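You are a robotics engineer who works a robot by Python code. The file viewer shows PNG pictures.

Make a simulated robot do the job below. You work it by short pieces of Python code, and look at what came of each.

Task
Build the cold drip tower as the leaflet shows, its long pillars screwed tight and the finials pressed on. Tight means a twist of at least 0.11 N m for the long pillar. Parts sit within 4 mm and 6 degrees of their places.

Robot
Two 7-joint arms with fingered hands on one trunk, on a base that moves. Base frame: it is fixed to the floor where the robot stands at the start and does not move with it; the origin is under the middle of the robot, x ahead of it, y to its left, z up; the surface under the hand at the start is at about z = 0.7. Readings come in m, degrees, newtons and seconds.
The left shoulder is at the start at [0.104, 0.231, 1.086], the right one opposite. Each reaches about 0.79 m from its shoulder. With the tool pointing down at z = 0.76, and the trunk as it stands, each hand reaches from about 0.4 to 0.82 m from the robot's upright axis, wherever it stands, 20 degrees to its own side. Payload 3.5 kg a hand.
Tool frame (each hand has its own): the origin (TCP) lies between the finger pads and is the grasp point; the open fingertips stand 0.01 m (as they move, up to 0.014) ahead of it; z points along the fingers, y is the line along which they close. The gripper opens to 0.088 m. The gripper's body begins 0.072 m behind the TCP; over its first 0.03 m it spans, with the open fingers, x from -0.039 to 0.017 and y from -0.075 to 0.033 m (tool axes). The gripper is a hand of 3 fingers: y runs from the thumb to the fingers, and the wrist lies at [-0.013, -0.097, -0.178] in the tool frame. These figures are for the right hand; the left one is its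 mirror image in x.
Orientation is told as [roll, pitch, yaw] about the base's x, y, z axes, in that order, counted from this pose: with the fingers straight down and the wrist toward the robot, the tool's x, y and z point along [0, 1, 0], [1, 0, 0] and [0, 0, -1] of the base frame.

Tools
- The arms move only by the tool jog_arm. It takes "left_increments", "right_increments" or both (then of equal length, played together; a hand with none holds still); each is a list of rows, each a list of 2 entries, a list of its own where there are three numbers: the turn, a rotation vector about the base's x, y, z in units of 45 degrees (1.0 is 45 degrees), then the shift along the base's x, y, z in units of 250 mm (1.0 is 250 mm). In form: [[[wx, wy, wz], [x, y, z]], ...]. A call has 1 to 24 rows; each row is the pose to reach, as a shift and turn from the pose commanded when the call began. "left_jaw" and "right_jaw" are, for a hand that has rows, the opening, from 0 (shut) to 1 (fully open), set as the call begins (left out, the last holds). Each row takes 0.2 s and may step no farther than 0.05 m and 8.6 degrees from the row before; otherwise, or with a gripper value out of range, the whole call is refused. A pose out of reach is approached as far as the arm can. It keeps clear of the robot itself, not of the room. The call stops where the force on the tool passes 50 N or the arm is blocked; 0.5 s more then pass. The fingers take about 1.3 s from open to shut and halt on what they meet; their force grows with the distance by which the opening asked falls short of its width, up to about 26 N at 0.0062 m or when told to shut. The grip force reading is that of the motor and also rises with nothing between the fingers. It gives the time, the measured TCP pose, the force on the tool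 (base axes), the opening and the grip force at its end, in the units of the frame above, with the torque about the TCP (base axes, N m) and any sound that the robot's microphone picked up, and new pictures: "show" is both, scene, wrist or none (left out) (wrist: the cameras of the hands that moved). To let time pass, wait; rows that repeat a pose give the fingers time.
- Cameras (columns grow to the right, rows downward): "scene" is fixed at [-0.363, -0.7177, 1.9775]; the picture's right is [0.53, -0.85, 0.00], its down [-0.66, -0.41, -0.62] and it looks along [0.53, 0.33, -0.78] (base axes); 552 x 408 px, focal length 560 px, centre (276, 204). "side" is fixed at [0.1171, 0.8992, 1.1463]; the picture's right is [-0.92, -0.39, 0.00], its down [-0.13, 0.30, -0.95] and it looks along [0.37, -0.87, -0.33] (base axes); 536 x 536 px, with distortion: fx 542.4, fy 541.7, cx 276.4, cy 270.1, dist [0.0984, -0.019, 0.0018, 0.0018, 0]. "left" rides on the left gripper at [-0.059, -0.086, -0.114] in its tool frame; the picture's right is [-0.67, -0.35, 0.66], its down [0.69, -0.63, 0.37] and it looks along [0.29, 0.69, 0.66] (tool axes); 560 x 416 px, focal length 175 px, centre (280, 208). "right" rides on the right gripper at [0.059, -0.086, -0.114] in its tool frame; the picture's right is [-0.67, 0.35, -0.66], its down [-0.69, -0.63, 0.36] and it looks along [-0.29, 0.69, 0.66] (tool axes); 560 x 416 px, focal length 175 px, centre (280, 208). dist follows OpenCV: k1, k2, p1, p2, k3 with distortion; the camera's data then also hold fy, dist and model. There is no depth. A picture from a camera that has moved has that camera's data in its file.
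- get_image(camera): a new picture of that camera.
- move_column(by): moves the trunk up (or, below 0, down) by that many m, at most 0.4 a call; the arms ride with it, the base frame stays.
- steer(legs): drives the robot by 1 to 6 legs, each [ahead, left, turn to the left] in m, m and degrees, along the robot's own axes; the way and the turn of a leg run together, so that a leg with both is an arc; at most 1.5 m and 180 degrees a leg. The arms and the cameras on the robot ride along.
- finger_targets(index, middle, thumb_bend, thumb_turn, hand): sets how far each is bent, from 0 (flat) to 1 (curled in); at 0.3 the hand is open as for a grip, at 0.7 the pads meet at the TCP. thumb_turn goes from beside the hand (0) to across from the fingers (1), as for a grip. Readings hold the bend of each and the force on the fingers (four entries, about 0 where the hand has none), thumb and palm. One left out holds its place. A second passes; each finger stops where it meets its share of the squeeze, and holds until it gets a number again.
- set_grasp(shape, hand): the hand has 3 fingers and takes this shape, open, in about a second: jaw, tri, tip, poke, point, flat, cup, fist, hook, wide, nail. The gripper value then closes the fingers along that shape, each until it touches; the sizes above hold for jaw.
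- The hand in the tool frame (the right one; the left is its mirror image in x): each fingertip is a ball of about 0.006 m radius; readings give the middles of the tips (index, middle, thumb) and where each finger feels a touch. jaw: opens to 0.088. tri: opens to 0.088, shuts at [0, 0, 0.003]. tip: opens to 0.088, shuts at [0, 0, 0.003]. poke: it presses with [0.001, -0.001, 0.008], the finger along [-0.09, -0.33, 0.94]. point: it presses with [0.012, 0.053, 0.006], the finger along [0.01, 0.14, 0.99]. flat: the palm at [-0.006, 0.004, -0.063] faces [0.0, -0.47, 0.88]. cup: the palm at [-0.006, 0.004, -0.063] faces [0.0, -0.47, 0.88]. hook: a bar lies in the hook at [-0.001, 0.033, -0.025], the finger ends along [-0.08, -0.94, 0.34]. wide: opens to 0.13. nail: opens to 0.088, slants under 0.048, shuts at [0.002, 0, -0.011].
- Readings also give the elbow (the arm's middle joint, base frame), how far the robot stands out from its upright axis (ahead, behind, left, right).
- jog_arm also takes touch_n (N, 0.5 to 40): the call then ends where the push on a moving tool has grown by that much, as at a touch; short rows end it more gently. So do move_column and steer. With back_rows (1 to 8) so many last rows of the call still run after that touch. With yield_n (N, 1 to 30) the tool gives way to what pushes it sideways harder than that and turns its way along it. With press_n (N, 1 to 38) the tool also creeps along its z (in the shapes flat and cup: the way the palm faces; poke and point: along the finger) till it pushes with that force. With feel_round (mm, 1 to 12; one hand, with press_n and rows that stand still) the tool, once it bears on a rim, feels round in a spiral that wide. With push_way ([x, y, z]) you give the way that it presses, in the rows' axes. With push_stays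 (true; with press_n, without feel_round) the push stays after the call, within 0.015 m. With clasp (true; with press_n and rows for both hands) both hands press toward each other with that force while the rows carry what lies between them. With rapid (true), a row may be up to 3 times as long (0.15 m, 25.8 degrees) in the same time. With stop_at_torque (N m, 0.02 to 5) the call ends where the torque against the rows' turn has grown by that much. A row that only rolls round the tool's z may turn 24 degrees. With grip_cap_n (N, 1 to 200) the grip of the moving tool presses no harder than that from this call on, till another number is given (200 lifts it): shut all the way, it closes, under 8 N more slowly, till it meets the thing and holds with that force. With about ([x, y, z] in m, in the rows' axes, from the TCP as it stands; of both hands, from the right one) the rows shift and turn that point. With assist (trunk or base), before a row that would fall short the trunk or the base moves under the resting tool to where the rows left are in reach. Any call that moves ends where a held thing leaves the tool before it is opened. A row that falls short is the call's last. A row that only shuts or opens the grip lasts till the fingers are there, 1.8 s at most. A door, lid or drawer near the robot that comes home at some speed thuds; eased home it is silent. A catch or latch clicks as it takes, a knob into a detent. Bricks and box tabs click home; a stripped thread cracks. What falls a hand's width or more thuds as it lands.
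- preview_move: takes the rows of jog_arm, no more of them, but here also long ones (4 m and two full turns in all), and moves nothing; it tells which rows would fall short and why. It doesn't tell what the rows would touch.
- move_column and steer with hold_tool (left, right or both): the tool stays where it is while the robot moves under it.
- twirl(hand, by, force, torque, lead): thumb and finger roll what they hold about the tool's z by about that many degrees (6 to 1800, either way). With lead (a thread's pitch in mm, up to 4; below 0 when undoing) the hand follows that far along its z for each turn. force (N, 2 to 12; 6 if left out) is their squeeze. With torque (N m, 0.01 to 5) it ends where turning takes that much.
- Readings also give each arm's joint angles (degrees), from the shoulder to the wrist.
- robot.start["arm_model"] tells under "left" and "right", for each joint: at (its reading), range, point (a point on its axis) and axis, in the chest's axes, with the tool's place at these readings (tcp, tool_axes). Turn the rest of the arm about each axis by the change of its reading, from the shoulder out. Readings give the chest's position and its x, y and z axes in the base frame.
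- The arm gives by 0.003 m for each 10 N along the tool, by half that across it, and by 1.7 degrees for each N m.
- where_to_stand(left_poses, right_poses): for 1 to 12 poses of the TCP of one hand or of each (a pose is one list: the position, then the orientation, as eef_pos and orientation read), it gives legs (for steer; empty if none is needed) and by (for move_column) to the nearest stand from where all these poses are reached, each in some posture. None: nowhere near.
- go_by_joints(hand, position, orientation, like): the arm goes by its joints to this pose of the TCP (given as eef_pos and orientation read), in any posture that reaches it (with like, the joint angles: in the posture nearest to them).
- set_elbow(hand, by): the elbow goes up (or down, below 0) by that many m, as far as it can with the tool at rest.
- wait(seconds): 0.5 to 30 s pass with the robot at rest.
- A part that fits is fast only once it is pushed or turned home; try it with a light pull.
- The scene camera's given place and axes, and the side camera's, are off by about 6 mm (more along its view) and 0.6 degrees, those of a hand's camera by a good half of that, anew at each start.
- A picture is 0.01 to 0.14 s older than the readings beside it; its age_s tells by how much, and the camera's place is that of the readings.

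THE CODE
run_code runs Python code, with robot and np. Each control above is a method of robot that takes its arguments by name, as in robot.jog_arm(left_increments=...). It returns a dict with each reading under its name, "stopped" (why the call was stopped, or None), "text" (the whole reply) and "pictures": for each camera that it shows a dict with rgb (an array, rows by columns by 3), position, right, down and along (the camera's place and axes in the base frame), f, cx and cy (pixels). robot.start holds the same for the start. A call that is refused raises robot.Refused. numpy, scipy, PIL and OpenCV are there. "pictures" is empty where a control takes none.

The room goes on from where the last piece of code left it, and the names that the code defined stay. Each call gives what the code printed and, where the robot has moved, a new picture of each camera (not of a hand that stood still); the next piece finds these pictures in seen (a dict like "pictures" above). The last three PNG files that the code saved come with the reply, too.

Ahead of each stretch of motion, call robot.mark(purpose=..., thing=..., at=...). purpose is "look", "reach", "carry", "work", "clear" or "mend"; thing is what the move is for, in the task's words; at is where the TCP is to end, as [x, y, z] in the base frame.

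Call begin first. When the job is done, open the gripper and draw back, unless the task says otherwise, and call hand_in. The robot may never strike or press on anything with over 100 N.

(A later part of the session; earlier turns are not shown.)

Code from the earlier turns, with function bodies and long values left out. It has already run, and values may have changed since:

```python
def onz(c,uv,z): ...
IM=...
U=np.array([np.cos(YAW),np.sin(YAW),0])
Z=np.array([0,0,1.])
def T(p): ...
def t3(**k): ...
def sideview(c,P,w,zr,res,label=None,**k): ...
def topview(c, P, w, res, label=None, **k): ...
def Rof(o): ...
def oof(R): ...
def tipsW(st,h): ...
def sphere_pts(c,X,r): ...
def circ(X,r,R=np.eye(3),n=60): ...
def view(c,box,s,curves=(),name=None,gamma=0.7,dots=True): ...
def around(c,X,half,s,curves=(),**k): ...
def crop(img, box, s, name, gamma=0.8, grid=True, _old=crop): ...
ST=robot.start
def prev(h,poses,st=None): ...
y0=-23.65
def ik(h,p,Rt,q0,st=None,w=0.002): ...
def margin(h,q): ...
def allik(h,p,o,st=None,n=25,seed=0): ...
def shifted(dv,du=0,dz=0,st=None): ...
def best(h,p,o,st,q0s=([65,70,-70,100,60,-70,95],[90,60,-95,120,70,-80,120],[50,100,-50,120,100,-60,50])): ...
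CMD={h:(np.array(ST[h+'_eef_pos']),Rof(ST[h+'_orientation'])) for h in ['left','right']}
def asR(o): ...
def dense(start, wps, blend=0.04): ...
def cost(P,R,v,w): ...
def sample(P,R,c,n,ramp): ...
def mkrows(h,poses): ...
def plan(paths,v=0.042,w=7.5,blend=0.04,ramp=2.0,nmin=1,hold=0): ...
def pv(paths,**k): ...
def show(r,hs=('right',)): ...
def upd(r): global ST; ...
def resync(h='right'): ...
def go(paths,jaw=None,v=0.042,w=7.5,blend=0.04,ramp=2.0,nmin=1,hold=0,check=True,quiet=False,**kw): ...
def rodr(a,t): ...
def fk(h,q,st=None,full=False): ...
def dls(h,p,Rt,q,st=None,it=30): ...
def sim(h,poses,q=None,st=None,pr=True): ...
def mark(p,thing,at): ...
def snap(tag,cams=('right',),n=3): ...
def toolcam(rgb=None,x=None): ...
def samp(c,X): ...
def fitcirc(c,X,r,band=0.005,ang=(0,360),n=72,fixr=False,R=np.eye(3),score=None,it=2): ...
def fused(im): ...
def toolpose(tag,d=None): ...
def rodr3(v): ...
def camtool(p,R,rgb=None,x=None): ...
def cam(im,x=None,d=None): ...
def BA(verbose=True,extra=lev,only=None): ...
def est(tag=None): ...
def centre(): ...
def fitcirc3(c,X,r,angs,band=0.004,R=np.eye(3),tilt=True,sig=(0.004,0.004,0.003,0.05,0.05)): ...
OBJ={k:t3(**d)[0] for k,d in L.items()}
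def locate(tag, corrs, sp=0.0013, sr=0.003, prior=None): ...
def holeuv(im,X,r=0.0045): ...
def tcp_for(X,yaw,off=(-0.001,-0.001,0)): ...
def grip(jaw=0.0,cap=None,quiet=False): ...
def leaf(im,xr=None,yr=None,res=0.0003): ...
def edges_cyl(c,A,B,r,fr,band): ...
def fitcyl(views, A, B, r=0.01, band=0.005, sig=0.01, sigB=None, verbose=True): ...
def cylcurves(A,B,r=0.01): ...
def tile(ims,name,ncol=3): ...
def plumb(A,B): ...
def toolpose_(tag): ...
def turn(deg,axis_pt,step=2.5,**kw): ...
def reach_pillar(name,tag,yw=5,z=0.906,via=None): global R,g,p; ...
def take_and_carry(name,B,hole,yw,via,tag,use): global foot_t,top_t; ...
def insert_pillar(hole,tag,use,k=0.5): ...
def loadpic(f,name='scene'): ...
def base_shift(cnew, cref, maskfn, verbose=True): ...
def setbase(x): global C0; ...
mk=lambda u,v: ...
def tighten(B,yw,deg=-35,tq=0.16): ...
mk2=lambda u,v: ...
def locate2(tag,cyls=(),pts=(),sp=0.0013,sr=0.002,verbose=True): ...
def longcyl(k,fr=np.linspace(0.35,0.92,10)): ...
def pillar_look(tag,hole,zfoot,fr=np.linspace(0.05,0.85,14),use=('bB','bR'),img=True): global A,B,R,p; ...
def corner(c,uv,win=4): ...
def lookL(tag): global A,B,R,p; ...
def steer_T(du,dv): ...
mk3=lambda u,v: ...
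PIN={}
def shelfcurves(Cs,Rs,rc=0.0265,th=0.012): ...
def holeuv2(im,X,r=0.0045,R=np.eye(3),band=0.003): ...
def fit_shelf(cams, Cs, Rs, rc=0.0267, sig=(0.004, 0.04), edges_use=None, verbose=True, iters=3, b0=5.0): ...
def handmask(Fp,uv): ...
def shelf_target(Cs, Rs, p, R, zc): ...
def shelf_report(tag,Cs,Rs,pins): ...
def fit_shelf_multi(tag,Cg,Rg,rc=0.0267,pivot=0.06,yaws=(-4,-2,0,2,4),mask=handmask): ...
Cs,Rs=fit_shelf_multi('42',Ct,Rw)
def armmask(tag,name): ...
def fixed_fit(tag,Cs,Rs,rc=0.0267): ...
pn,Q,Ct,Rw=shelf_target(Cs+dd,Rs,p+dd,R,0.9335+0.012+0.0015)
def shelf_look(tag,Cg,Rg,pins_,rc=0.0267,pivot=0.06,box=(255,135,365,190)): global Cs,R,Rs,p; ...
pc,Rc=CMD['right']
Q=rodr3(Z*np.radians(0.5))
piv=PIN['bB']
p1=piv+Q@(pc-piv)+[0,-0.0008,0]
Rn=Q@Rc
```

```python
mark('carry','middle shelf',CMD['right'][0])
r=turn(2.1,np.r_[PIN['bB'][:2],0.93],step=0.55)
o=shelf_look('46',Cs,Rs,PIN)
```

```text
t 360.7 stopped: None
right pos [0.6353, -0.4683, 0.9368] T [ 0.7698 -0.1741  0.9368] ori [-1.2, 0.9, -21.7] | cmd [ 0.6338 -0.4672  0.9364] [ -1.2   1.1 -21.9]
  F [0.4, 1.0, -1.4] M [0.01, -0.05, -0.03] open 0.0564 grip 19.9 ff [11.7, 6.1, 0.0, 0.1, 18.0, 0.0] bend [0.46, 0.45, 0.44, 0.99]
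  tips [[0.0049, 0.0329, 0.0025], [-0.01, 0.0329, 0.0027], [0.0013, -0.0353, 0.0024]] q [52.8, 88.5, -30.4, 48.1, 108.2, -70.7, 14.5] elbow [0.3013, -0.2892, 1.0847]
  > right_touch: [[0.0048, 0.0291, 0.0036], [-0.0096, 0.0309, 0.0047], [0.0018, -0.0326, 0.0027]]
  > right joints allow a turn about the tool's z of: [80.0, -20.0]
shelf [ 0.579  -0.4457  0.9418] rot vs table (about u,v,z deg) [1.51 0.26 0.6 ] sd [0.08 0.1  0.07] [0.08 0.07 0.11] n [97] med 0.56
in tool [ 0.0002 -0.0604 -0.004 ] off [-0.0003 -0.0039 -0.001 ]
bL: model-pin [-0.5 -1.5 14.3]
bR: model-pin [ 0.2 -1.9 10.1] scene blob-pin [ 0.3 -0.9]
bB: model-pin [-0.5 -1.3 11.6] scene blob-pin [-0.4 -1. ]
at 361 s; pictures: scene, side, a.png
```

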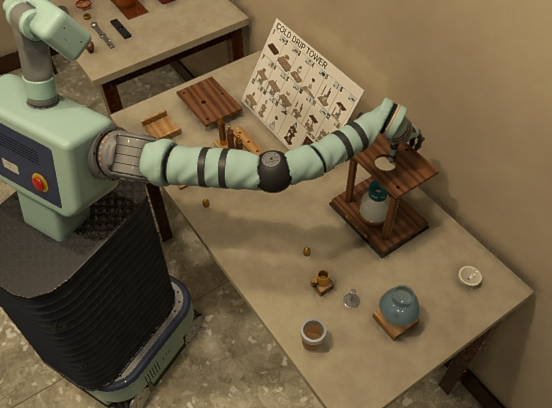

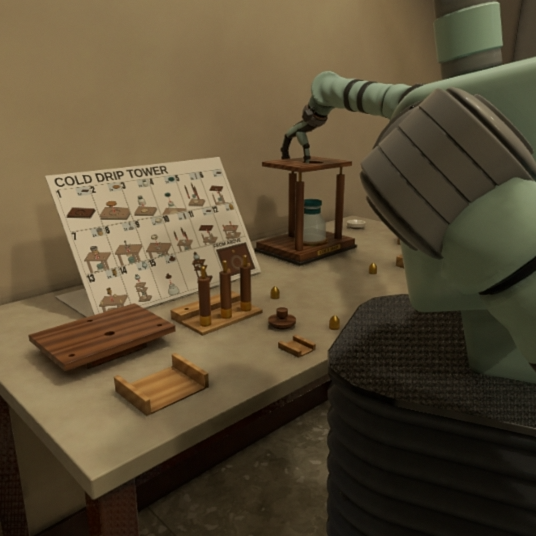

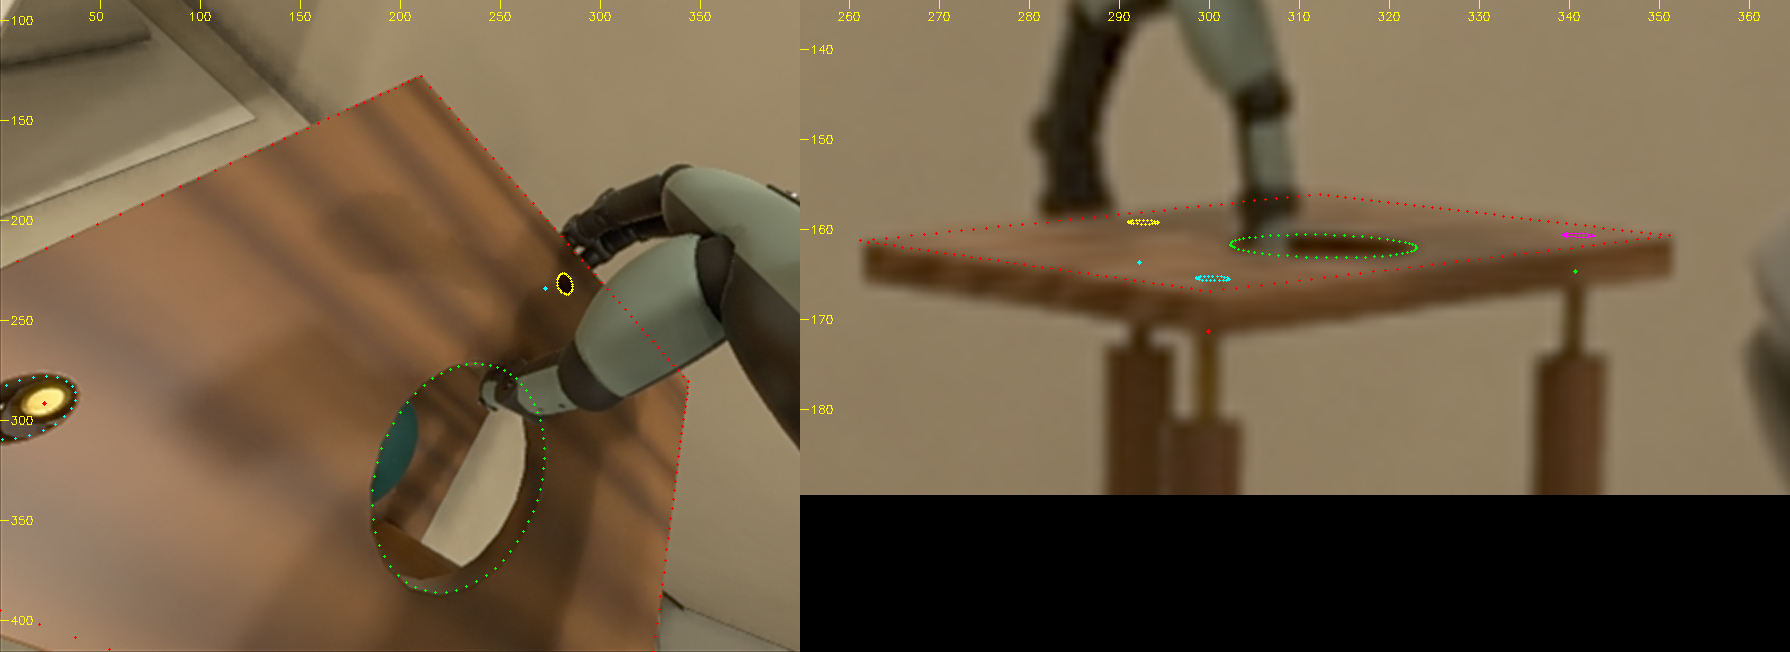

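```python
pc,Rc=CMD['right']
p1=pc+np.array([0.0002,0.0009,-0.003]); p2=p1+np.array([0,0,-0.027])
mark('carry','middle shelf',p2+[0,0,0.004])
r=go([(p1,Rc,0.001),(p2,Rc)],v=0.004,touch_n=4.0)
o=shelf_look('47',Cs-[0,0,0.9368-r['right_eef_pos'][2]],Rs,PIN)
```

```text
t 362.4 stopped: stopped in row 6 (right hand): the force on the tool changed by as much as was asked; the commanded pose now lies on the row's line, as far along as the tool got
right pos [0.6342, -0.467, 0.9251] T [ 0.7683 -0.1734  0.9251] ori [-1.2, 1.1, -21.9] | cmd [ 0.6342 -0.467   0.9251] [ -1.2   1.1 -21.9]
  F [0.6, -1.1, -2.6] M [0.09, 0.03, -0.12] open 0.0569 grip 20.0 ff [12.3, 6.6, 0.0, 0.1, 17.5, 0.0] bend [0.45, 0.45, 0.44, 0.99]
  tips [[0.0049, 0.0329, 0.0025], [-0.0093, 0.0338, 0.004], [0.0006, -0.0353, 0.0025]] q [51.0, 88.2, -30.3, 49.1, 107.9, -69.1, 14.8] elbow [0.2957, -0.2918, 1.0843]
  > right_touch: [[0.0046, 0.0297, 0.0034], [-0.0098, 0.0302, 0.0037], [0.0004, -0.0324, 0.0034]]
  > right joints allow a turn about the tool's z of: [80.0, -20.0]
  > stopped in row 6 (right hand): the force on the tool changed by as much as was asked; the commanded pose now lies on the row's line, as far along as the tool got
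shelf [ 0.5784 -0.4449  0.9321] rot vs table (about u,v,z deg) [5.42 0.8  0.53] sd [0.09 0.14 0.05] [0.07 0.05 0.09] n [90] med 0.78
in tool [-0.0012 -0.0599 -0.0063] off [-0.0007  0.0008  0.0021]
bL: model-pin [-1.2 -1.1 10.2]
bR: model-pin [-0.5 -0.8 -4.5] scene blob-pin [-2.4 -2.7]
bB: model-pin [-1.2 -0.5  1.3]
at 362 s; pictures: scene, right, side, a.png
```

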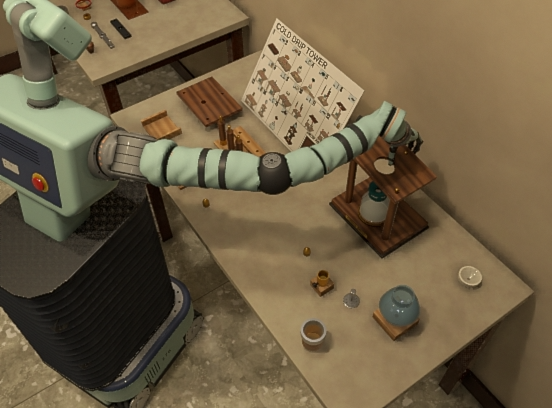

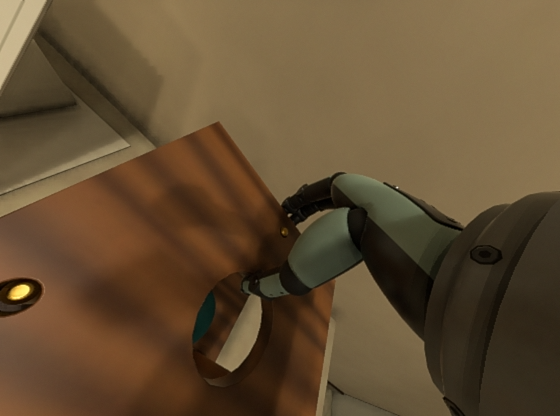

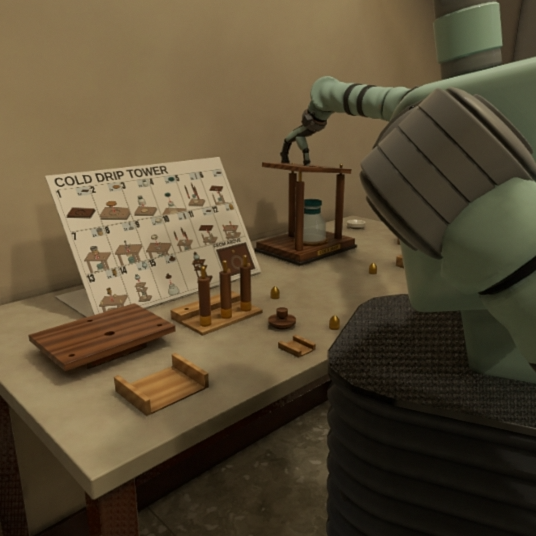

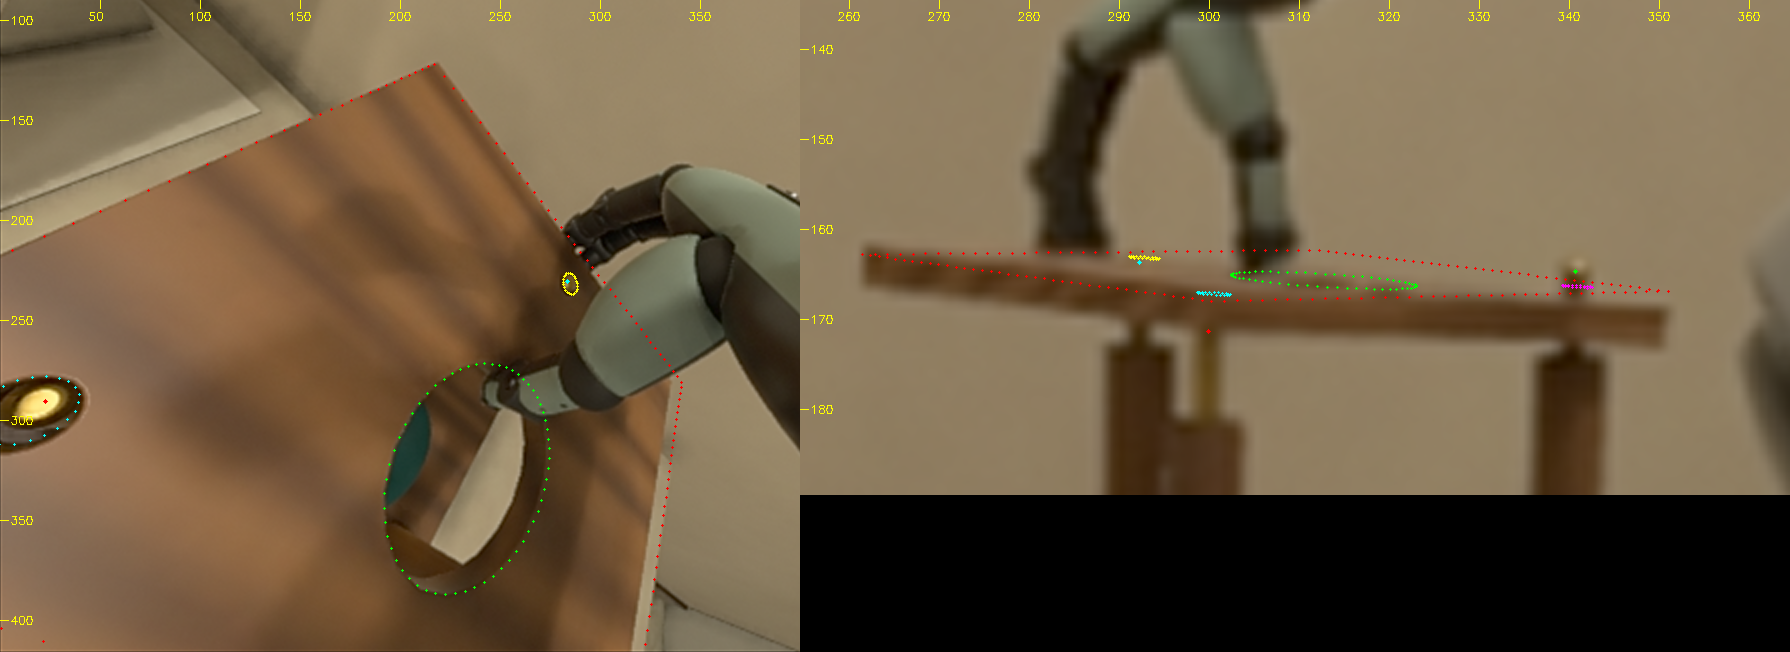

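```python
r=upd(robot.wait(seconds=0.7)); show(r)
snap('48',('right','side','scene'),4)
tile([view(cam('right46'),(0,255,70,325),9,[]),view(cam('right48'),(0,255,70,325),9,[]),view(cam('side48'),(285,155,315,190),18,[])],'a.png')
tile([view(cam('scene48'),(340,120,450,220),9,[])],'b.png')
```

```text
t 363.1 stopped: None
right pos [0.634, -0.4671, 0.925] T [ 0.7681 -0.1735  0.925 ] ori [-1.4, 0.7, -21.5] | cmd [ 0.6342 -0.467   0.9251] [ -1.2   1.1 -21.9]
  F [2.4, -0.3, -2.1] M [0.08, 0.03, -0.15] open 0.0568 grip 19.9 ff [12.9, 6.8, 0.0, 0.0, 17.3, 0.1] bend [0.45, 0.45, 0.44, 0.99]
  tips [[0.0049, 0.0329, 0.0025], [-0.0093, 0.0338, 0.004], [0.0006, -0.0353, 0.0025]] q [50.5, 88.5, -30.2, 49.4, 108.0, -68.6, 14.5] elbow [0.2935, -0.2906, 1.0853]
  > left_mean force: [0.0, -0.1, 0.22]
  > right_mean force: [2.32, -0.59, -1.77]
  > right_touch: [[0.0053, 0.0306, 0.0039], [-0.0098, 0.03, 0.0039], [0.0003, -0.0317, 0.0033]]
at 363 s; pictures: scene, side, a.png, b.png
```

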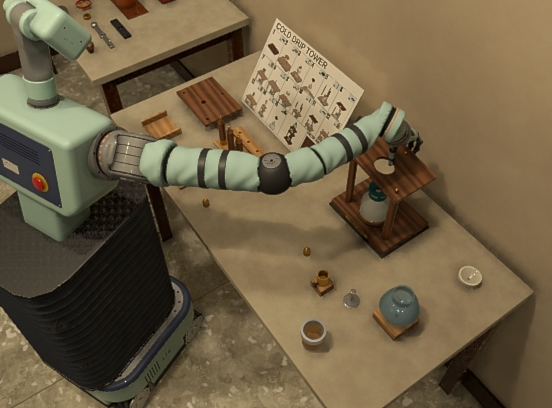

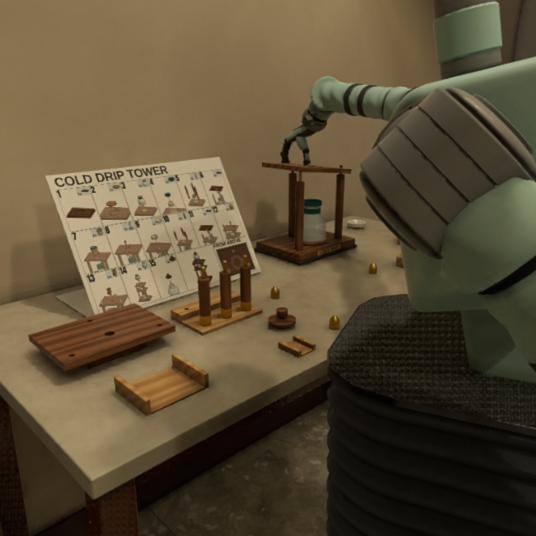

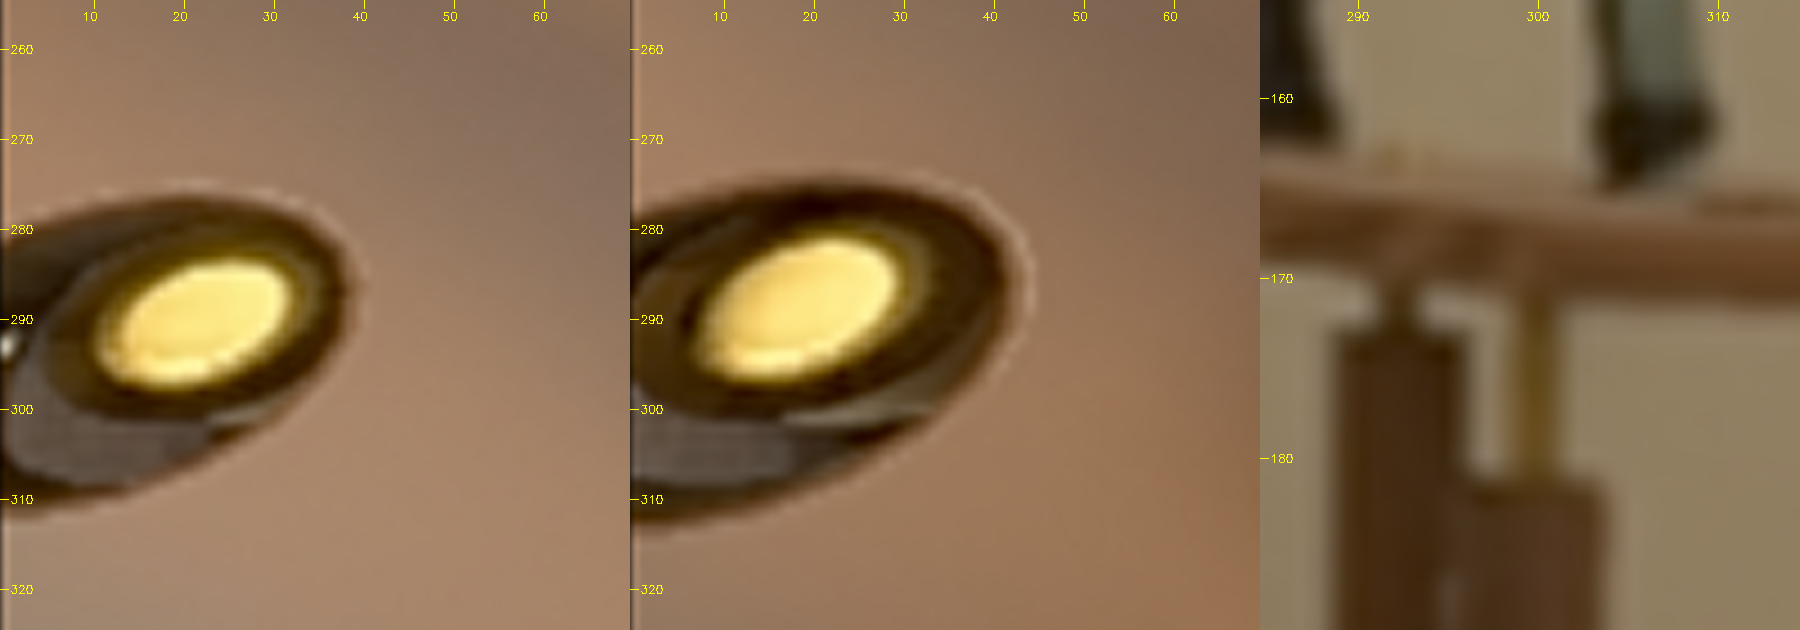

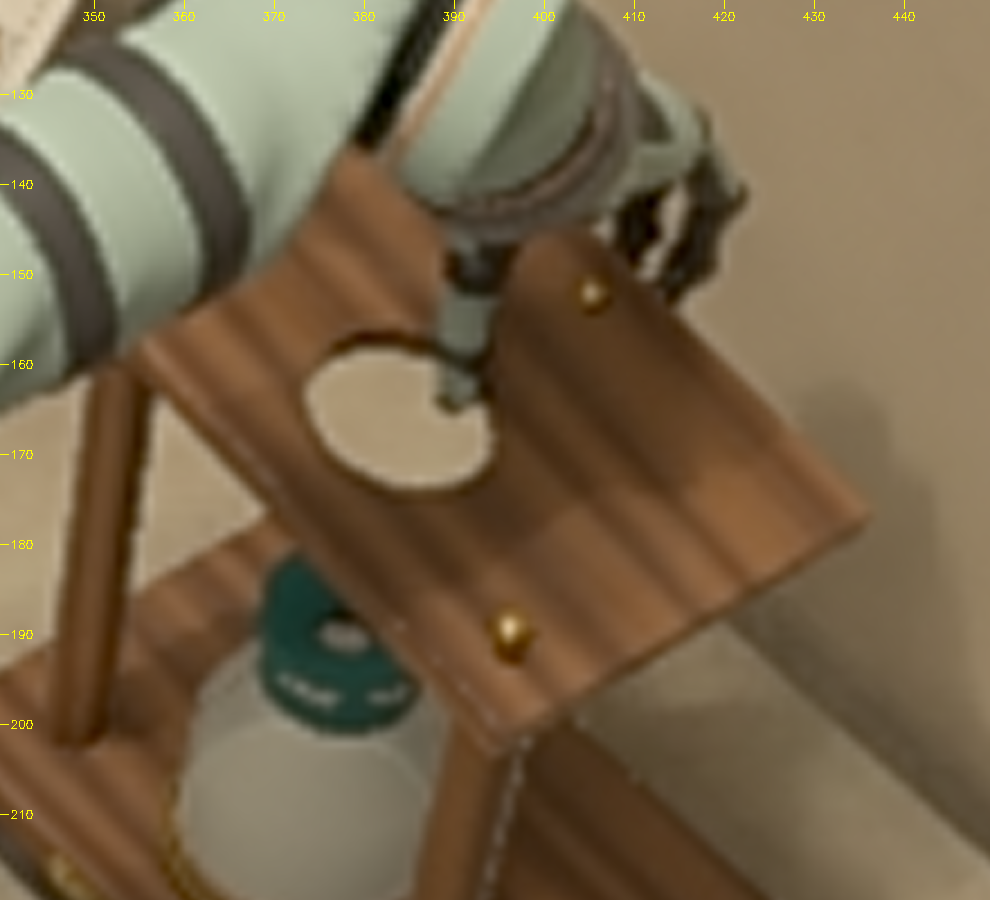

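```python
pc,Rc=CMD['right']
Q1=rodr3(Z*np.radians(-0.4))
p1=pc+0.0007*U+np.array([0,0,-0.001]); Q2=rodr3(U*np.radians(-1.5))@Q1; p2=p1+np.array([0,0,-0.016])
mark('carry','middle shelf',p2+[0,0,0.003])
r=go([(p1,Q1@Rc,0.0005),(p2,Q2@Rc)],v=0.003,w=0.6,touch_n=5.0)
o=shelf_look('49',np.r_[Cs[:2],0.917],Rw,PIN)
```

```text
t 365.3 stopped: stopped in row 8 (right hand): the force on the tool changed by as much as was asked; the commanded pose now lies on the row's line, as far along as the tool got
right pos [0.6339, -0.4663, 0.9113] T [ 0.7677 -0.1728  0.9113] ori [-2.8, 0.7, -22.2] | cmd [ 0.6339 -0.4663  0.9113] [ -2.8   0.7 -22.2]
  F [0.4, 0.2, -0.7] M [-0.01, -0.1, -0.1] open 0.0576 grip 20.1 ff [10.9, 6.6, 0.0, 0.1, 18.6, 0.1] bend [0.46, 0.45, 0.43, 1.0]
  tips [[0.0049, 0.0329, 0.0025], [-0.0101, 0.033, 0.003], [0.0006, -0.0353, 0.0025]] q [49.4, 87.7, -30.9, 50.3, 105.4, -66.1, 15.4] elbow [0.2957, -0.2891, 1.0792]
  > right_touch: [[0.0047, 0.0304, 0.003], [-0.0102, 0.03, 0.0029], [0.0006, -0.033, 0.003]]
  > right joints allow a turn about the tool's z of: [90.0, -20.0]
  > stopped in row 8 (right hand): the force on the tool changed by as much as was asked; the commanded pose now lies on the row's line, as far along as the tool got
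shelf [ 0.5785 -0.4447  0.9154] rot vs table (about u,v,z deg) [0.08 0.11 0.8 ] sd [0.08 0.1  0.05] [0.06 0.06 0.1 ] n [96] med 0.48
in tool [-0.0012 -0.0606 -0.0042] off [ 0.0002  0.0002 -0.0016]
bL: model-pin [ -1.3  -0.5 -14.1]
bR: model-pin [ -0.1  -1.1 -14.3] scene blob-pin [ 3.4 -0.9]
bB: model-pin [ -0.9  -0.  -14.6] scene blob-pin [ 5.4 -1.9]
at 365 s; pictures: scene, right, side, a.png
```

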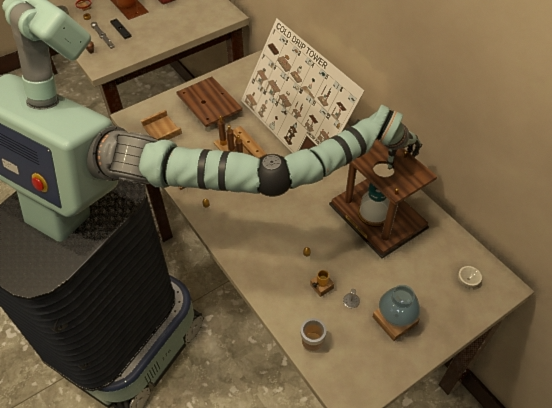

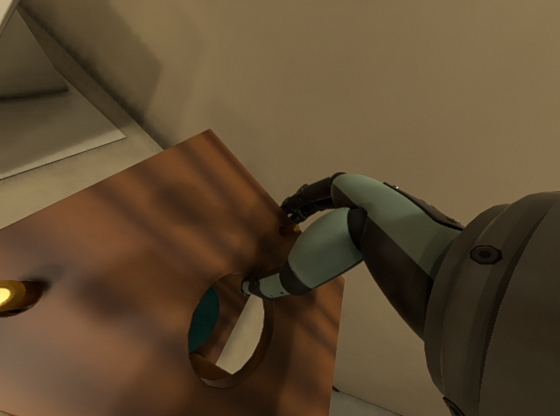

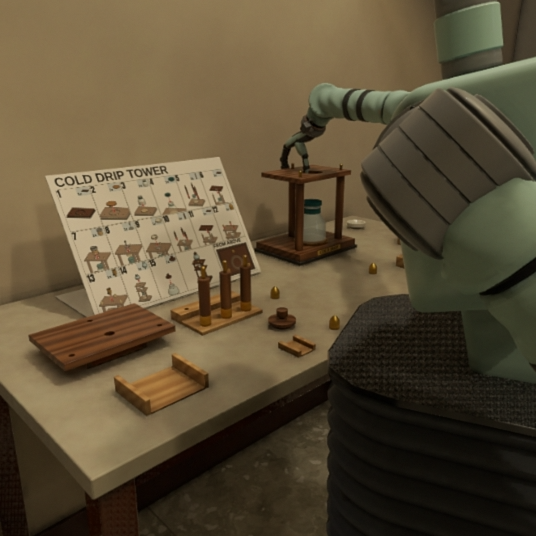

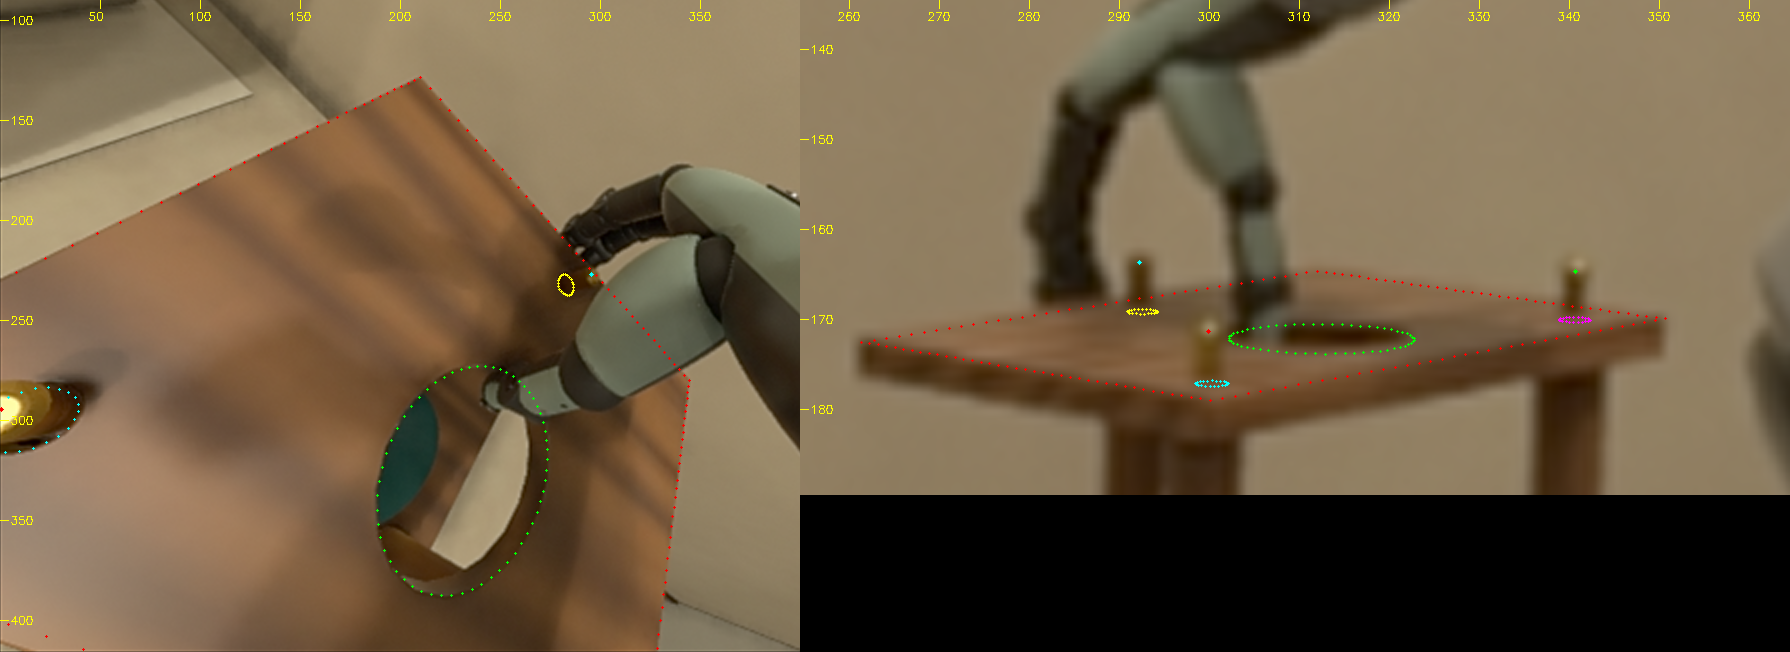

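```python
MID=dict(C=Cs.copy(),R=Rs.copy())
print([k for k in IM if k.startswith('right')])
c=cam('scene49')
tile([view(c,(290,260,380,360),9,[]),view(c,(365,250,495,345),7,[])],'a.png')
print({k:v for k,v in OBJ.items()})
```

```text
['right0', 'right1', 'right2', 'right3', 'right4', 'right5', 'right6', 'right7', 'right8', 'right9', 'right10', 'right11', 'right12', 'right13', 'right14', 'right15', 'right16', 'right17', 'right18', 'right19', 'right20', 'right21', 'right22', 'right23', 'right24', 'right25', 'right26', 'right27', 'right28', 'right29', 'right30', 'right31', 'right32', 'right33', 'right34', 'right35', 'right36', 'right37', 'right38', 'right39', 'right40', 'right41', 'right42', 'right43', 'right44', 'right45', 'right46', 'right47', 'right48', 'right49']
{'long1': array([0.6595, 0.0637, 0.9211]), 'long2': array([0.6397, 0.0163, 0.9205]), 'long3': array([ 0.619 , -0.0291,  0.9204]), 'short1': array([0.6024, 0.0868, 0.8213]), 'short2': array([0.582 , 0.0413, 0.8216]), 'short3': array([ 0.562 , -0.0042,  0.822 ]), 'fin1': array([ 0.5407, -0.1029,  0.709 ]), 'fin2': array([ 0.3787, -0.0078,  0.7079]), 'fin3': array([ 0.3829, -0.3407,  0.7099]), 'mat': array([ 0.3289, -0.2506,  0.7051]), 'carafe_top': array([ 0.437 , -0.1058,  0.7893]), 'teal': array([0.4775, 0.1496, 0.7159]), 'woodlid_top': array([0.4748, 0.0195, 0.7302]), 'valve_top': array([ 0.3141, -0.4241,  0.7596]), 'globe_top': array([ 0.3234, -0.6275,  0.8312]), 'jar_top': array([ 0.166 , -0.4801,  0.7667]), 'white_top': array([ 0.5307, -0.7417,  0.7182]), 'disp_top': array([ 0.3157, -0.5098,  0.7483])}
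at 365 s; pictures: a.png
```

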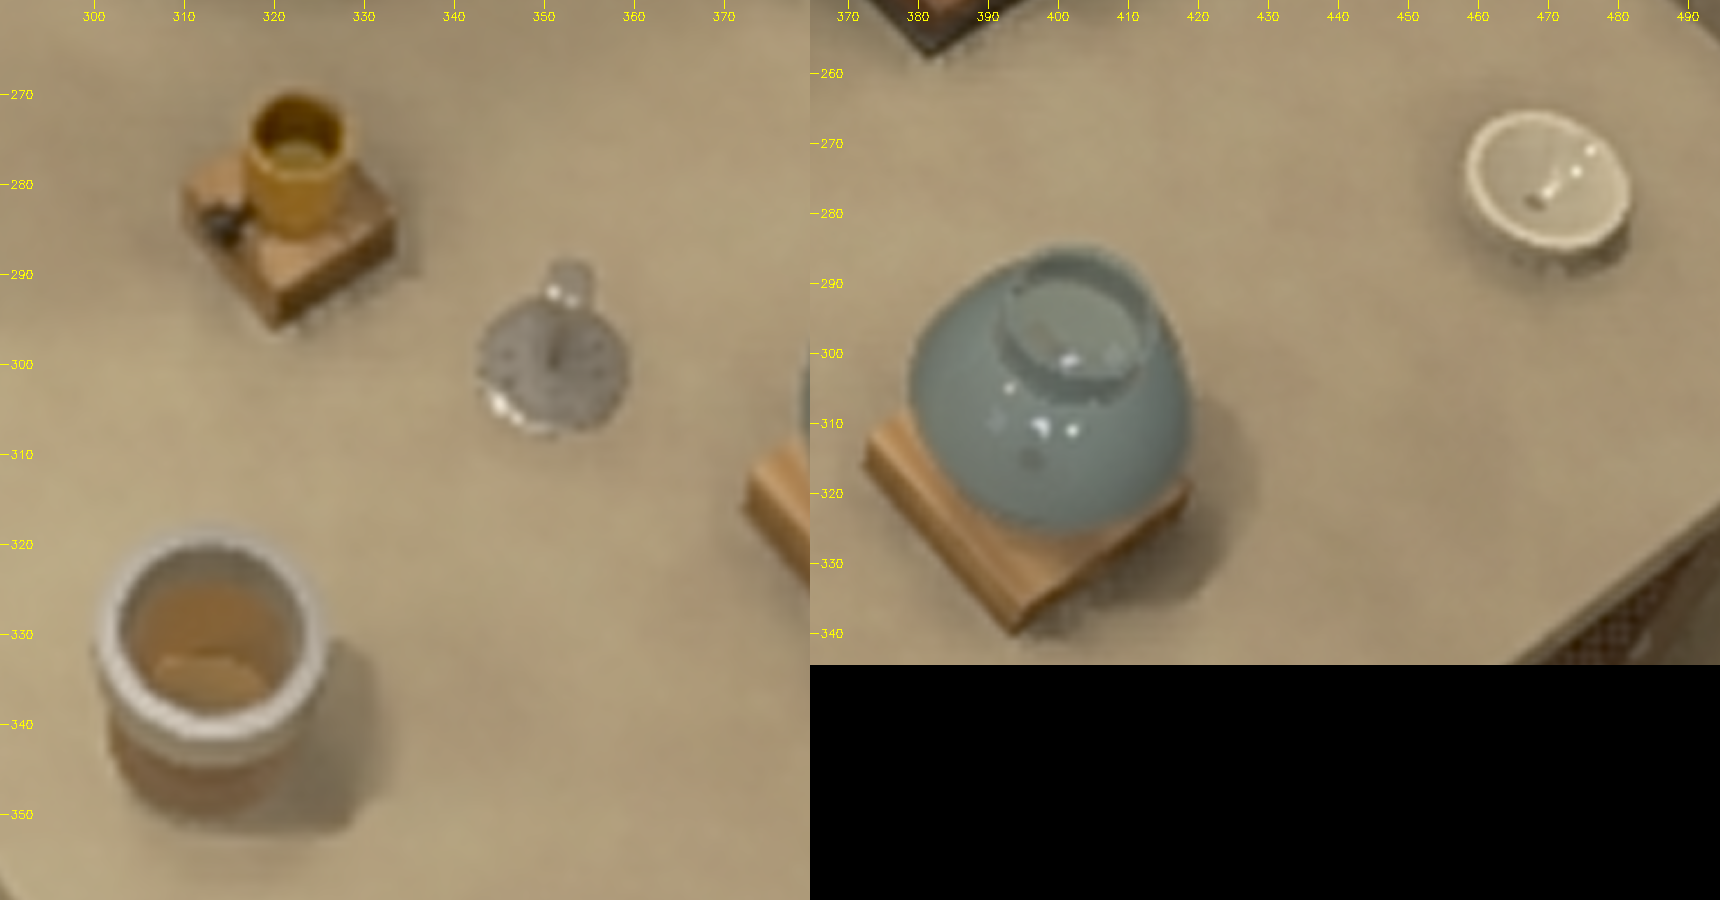

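```python
def reach(poses,shift=np.zeros(3)):
    rows=mkrows('right',[(np.array(p_)-shift,asR(o_)) for p_,o_ in poses])
    t=robot.preview_move(right_increments=rows)['text']
    return t
up=(CMD['right'][0]+[0,0,0.08],y0)
for name,X,z in [('jar',OBJ['jar_top'],0.762),('disp',OBJ['disp_top'],0.745),('white',OBJ['white_top'],0.715),('valve',OBJ['valve_top'],0.75),('globe',OBJ['globe_top'],0.825),('fin3',OBJ['fin3'],0.712),('fin1',OBJ['fin1'],0.712),('fin2',OBJ['fin2'],0.712),('wood',OBJ['woodlid_top'],0.725)]:
    s=name+': '
    for yw in (-100,-80,-60,-45,-24,0,30,60):
        t=reach([up,(np.r_[X[:2],0.9],yw),(np.r_[X[:2],z],yw)])
        s+=f" {yw}:{'X' if 'fall short' in t else 'ok'}"
    print(s)
print(ST['robot x, y, heading'], ST['trunk travel'] if 'trunk travel' in ST else '', [k for k in ST if not k.startswith(('left','right'))])
```

```text
jar:  -100:ok -80:ok -60:ok -45:ok -24:ok 0:ok 30:ok 60:X
disp:  -100:ok -80:ok -60:ok -45:ok -24:ok 0:ok 30:ok 60:X
white:  -100:X -80:X -60:X -45:X -24:X 0:X 30:X 60:X
valve:  -100:ok -80:ok -60:ok -45:ok -24:ok 0:ok 30:ok 60:ok
globe:  -100:ok -80:ok -60:ok -45:ok -24:X 0:X 30:X 60:X
fin3:  -100:ok -80:ok -60:ok -45:ok -24:ok 0:ok 30:ok 60:ok
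fin1:  -100:ok -80:ok -60:ok -45:ok -24:ok 0:ok 30:ok 60:ok
fin2:  -100:X -80:X -60:X -45:X -24:X 0:X 30:X 60:X
wood:  -100:X -80:X -60:X -45:X -24:X 0:X 30:X 60:ok
[0.0923, 0.2292, 0.1]  ['stopped', 'text', 'time', 'trunk travel left (down, up)', 'robot x, y, heading', 'stands out', 'chest position', 'chest axes', 'stopped in row 8 (right hand)', 'pictures']
at 365 s; pictures: scene, side
```

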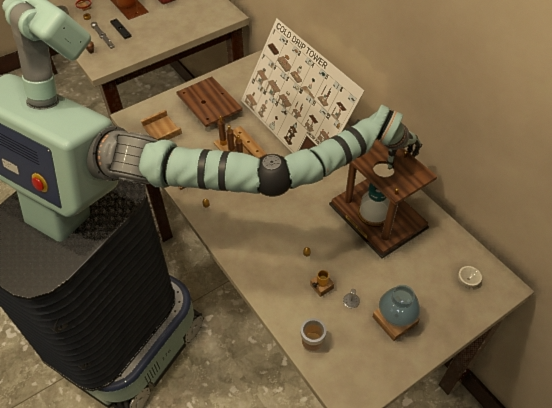

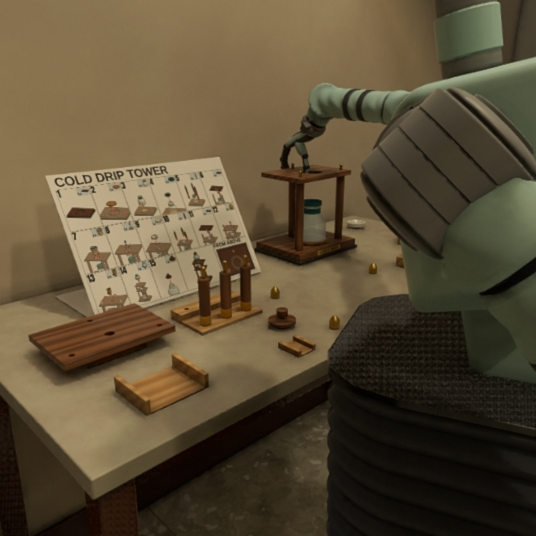

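```python
pc,Rc=CMD['right']
mark('clear','middle shelf',pc+[0,0,0.06])
r=grip(0.9,quiet=True); print(r['right_opening'],r['right_wrist_force'])
yj=-40.0
hov=tcp_for(np.r_[OBJ['jar_top'][:2],0.795],yj)
mark('reach','coffee jar',tcp_for(np.r_[OBJ['jar_top'][:2],0.762],yj))
r=go([(pc+[0,0,0.075],y0,0.04),(np.r_[0.42,-0.47,0.975],-30,0.08),(hov+[0,0,0.06],yj,0.05),(hov,yj)])
snap('50',('right','side','scene'),3); c=cam('right50')
tile([view(c,(0,0,560,416),1,[circ(OBJ['jar_top'],0.03)]),around(c,OBJ['jar_top']-[0,0,0.02],80,6,[circ(OBJ['jar_top'],0.03),circ(OBJ['jar_top']*[1,1,0]+[0,0,0.6995],0.025)])],'a.png')
```

```text
0.0797 [0.8, -1.1, -1.1]
t 372.4 stopped: None
right pos [0.1689, -0.4845, 0.796] T [ 0.3491 -0.3761  0.796 ] ori [0.1, 0.1, -39.9] | cmd [ 0.1674 -0.48    0.795 ] [  0.   0. -40.]
  F [0.2, 0.3, 0.2] M [0.01, -0.01, 0.03] open 0.0797 grip 0.1 ff [0.0, 0.0, 0.1, 0.0, 0.1, 0.0] bend [0.34, 0.34, 0.33, 0.98]
  tips [[0.0048, 0.046, 0.0034], [-0.0083, 0.0457, 0.0048], [-0.0002, -0.0458, 0.003]] q [-28.2, 29.5, 78.3, 94.8, 91.3, -91.0, 3.4] elbow [-0.0141, -0.173, 0.892]
  > right joints allow a turn about the tool's z of: [180.0, -120.0]
at 372 s; pictures: scene, right, side, a.png
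```

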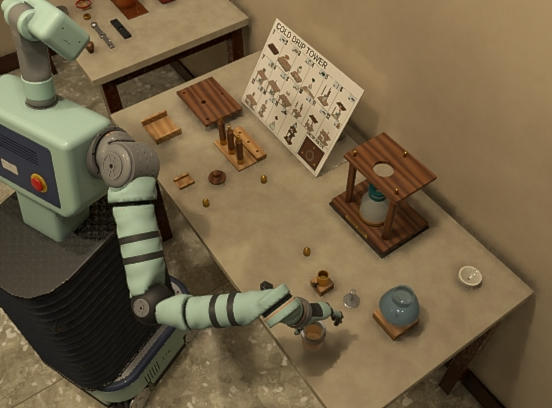

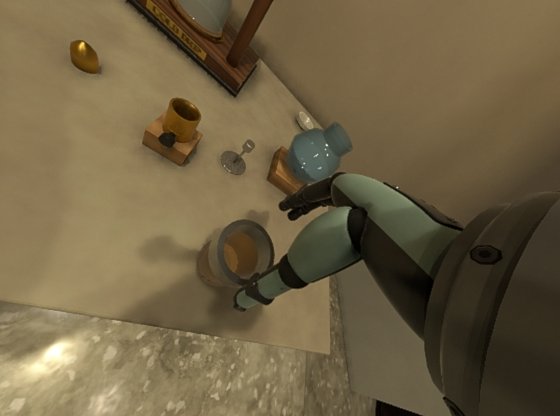

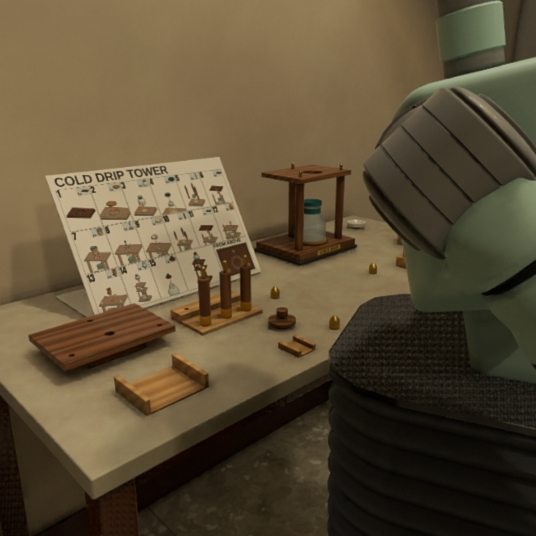

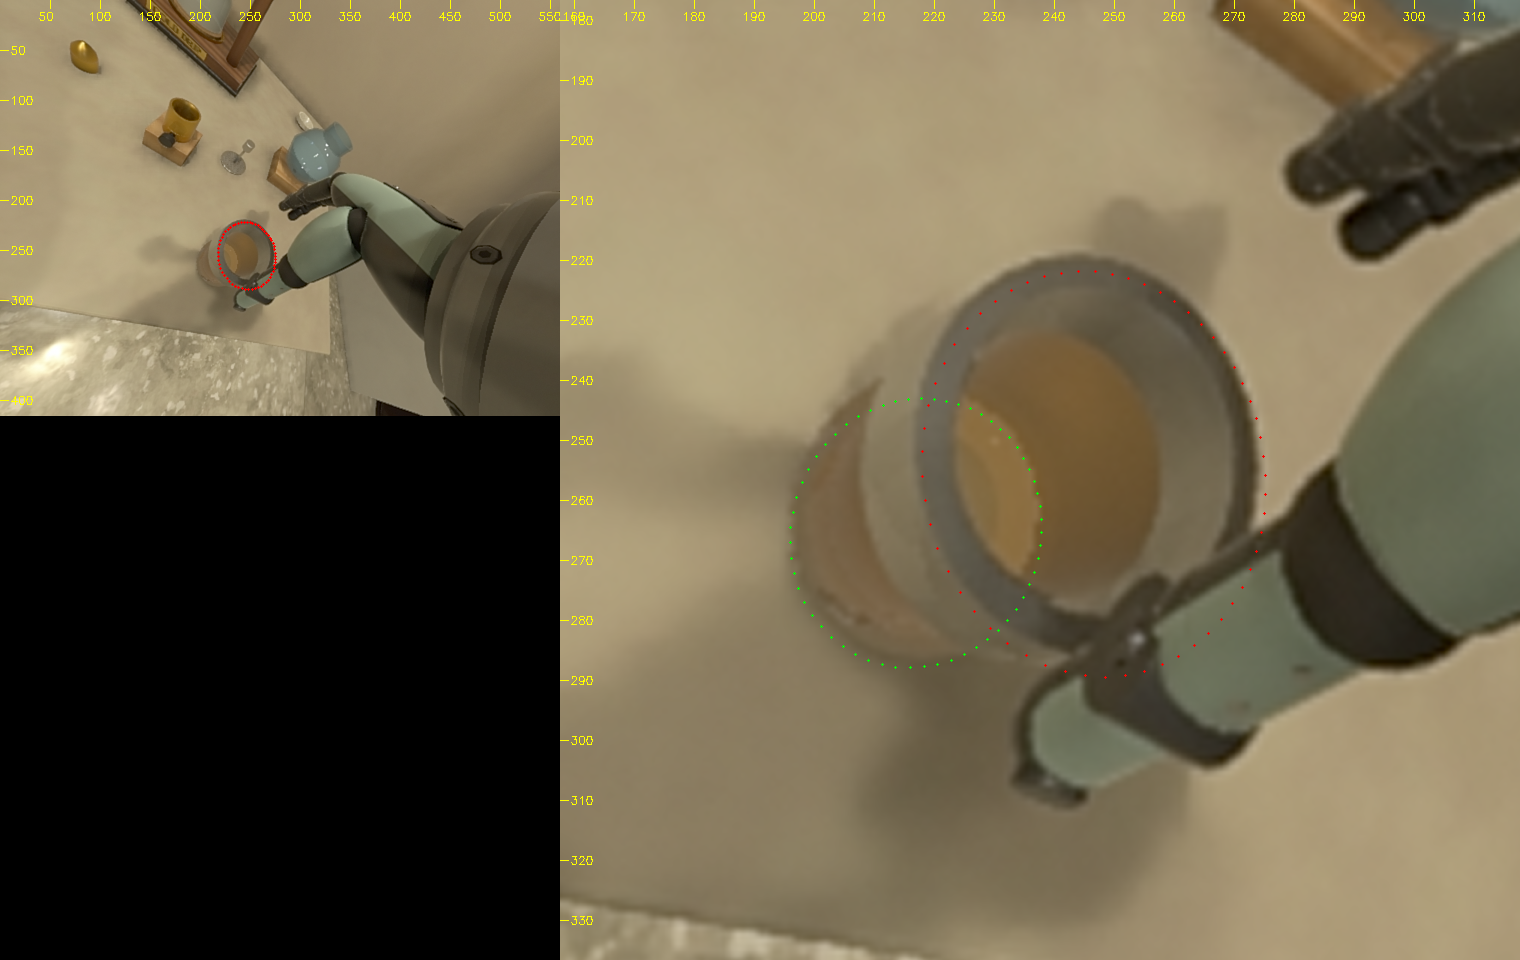

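```python
c=cam('right50'); cs=cam('scene49')
for z in (0.760,0.763,0.766,0.769):
    a=fitcirc(c,onz(c,(245.5,252),z),0.030,band=0.003,ang=(-130,100),it=3)
    b=fitcirc(cs,onz(cs,(313,330),z),0.030,band=0.003,it=3)
    print(z,a[0],round(a[1],4),round(a[3]*1e3,2),'|',b[0],round(b[1],4),round(b[3]*1e3,2))
```

```text
0.76 [ 0.1716 -0.4808  0.76  ] 0.0286 0.47 | [ 0.1673 -0.4792  0.76  ] 0.0273 0.61
0.763 [ 0.171  -0.4789  0.763 ] 0.028 0.46 | [ 0.1679 -0.4784  0.763 ] 0.0293 0.46
0.766 [ 0.169  -0.4796  0.766 ] 0.0301 0.14 | [ 0.1666 -0.479   0.766 ] 0.0293 0.43
0.769 [ 0.1685 -0.4776  0.769 ] 0.0294 0.15 | [ 0.1653 -0.4795  0.769 ] 0.0292 0.45
at 372 s; pictures: none, as the robot has not moved
```

```python
p,R=toolpose_('50'); print(p,oof(R))
J=np.array([0.1685,-0.4793,0.7665])
def jarcurves(J,Rj=np.eye(3),h=0.017,H=0.067,ro=0.030,ri=0.0235,rb=0.025):
    z=Rj[:,2]; th=np.linspace(0,2*np.pi,60,endpoint=False); D=np.outer(np.cos(th),Rj[:,0])+np.outer(np.sin(th),Rj[:,1])
    return [J+ro*D,J-h*z+ro*D,J-H*z+rb*D,J+ri*D]
tile([around(c,J-[0,0,0.02],48,10,jarcurves(J)),around(cs,J-[0,0,0.02],22,20,jarcurves(J))],'a.png')
```

```text
[ 0.1695 -0.4841  0.7952] [  0.1029   0.055  -39.81  ]
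at 372 s; pictures: a.png
```

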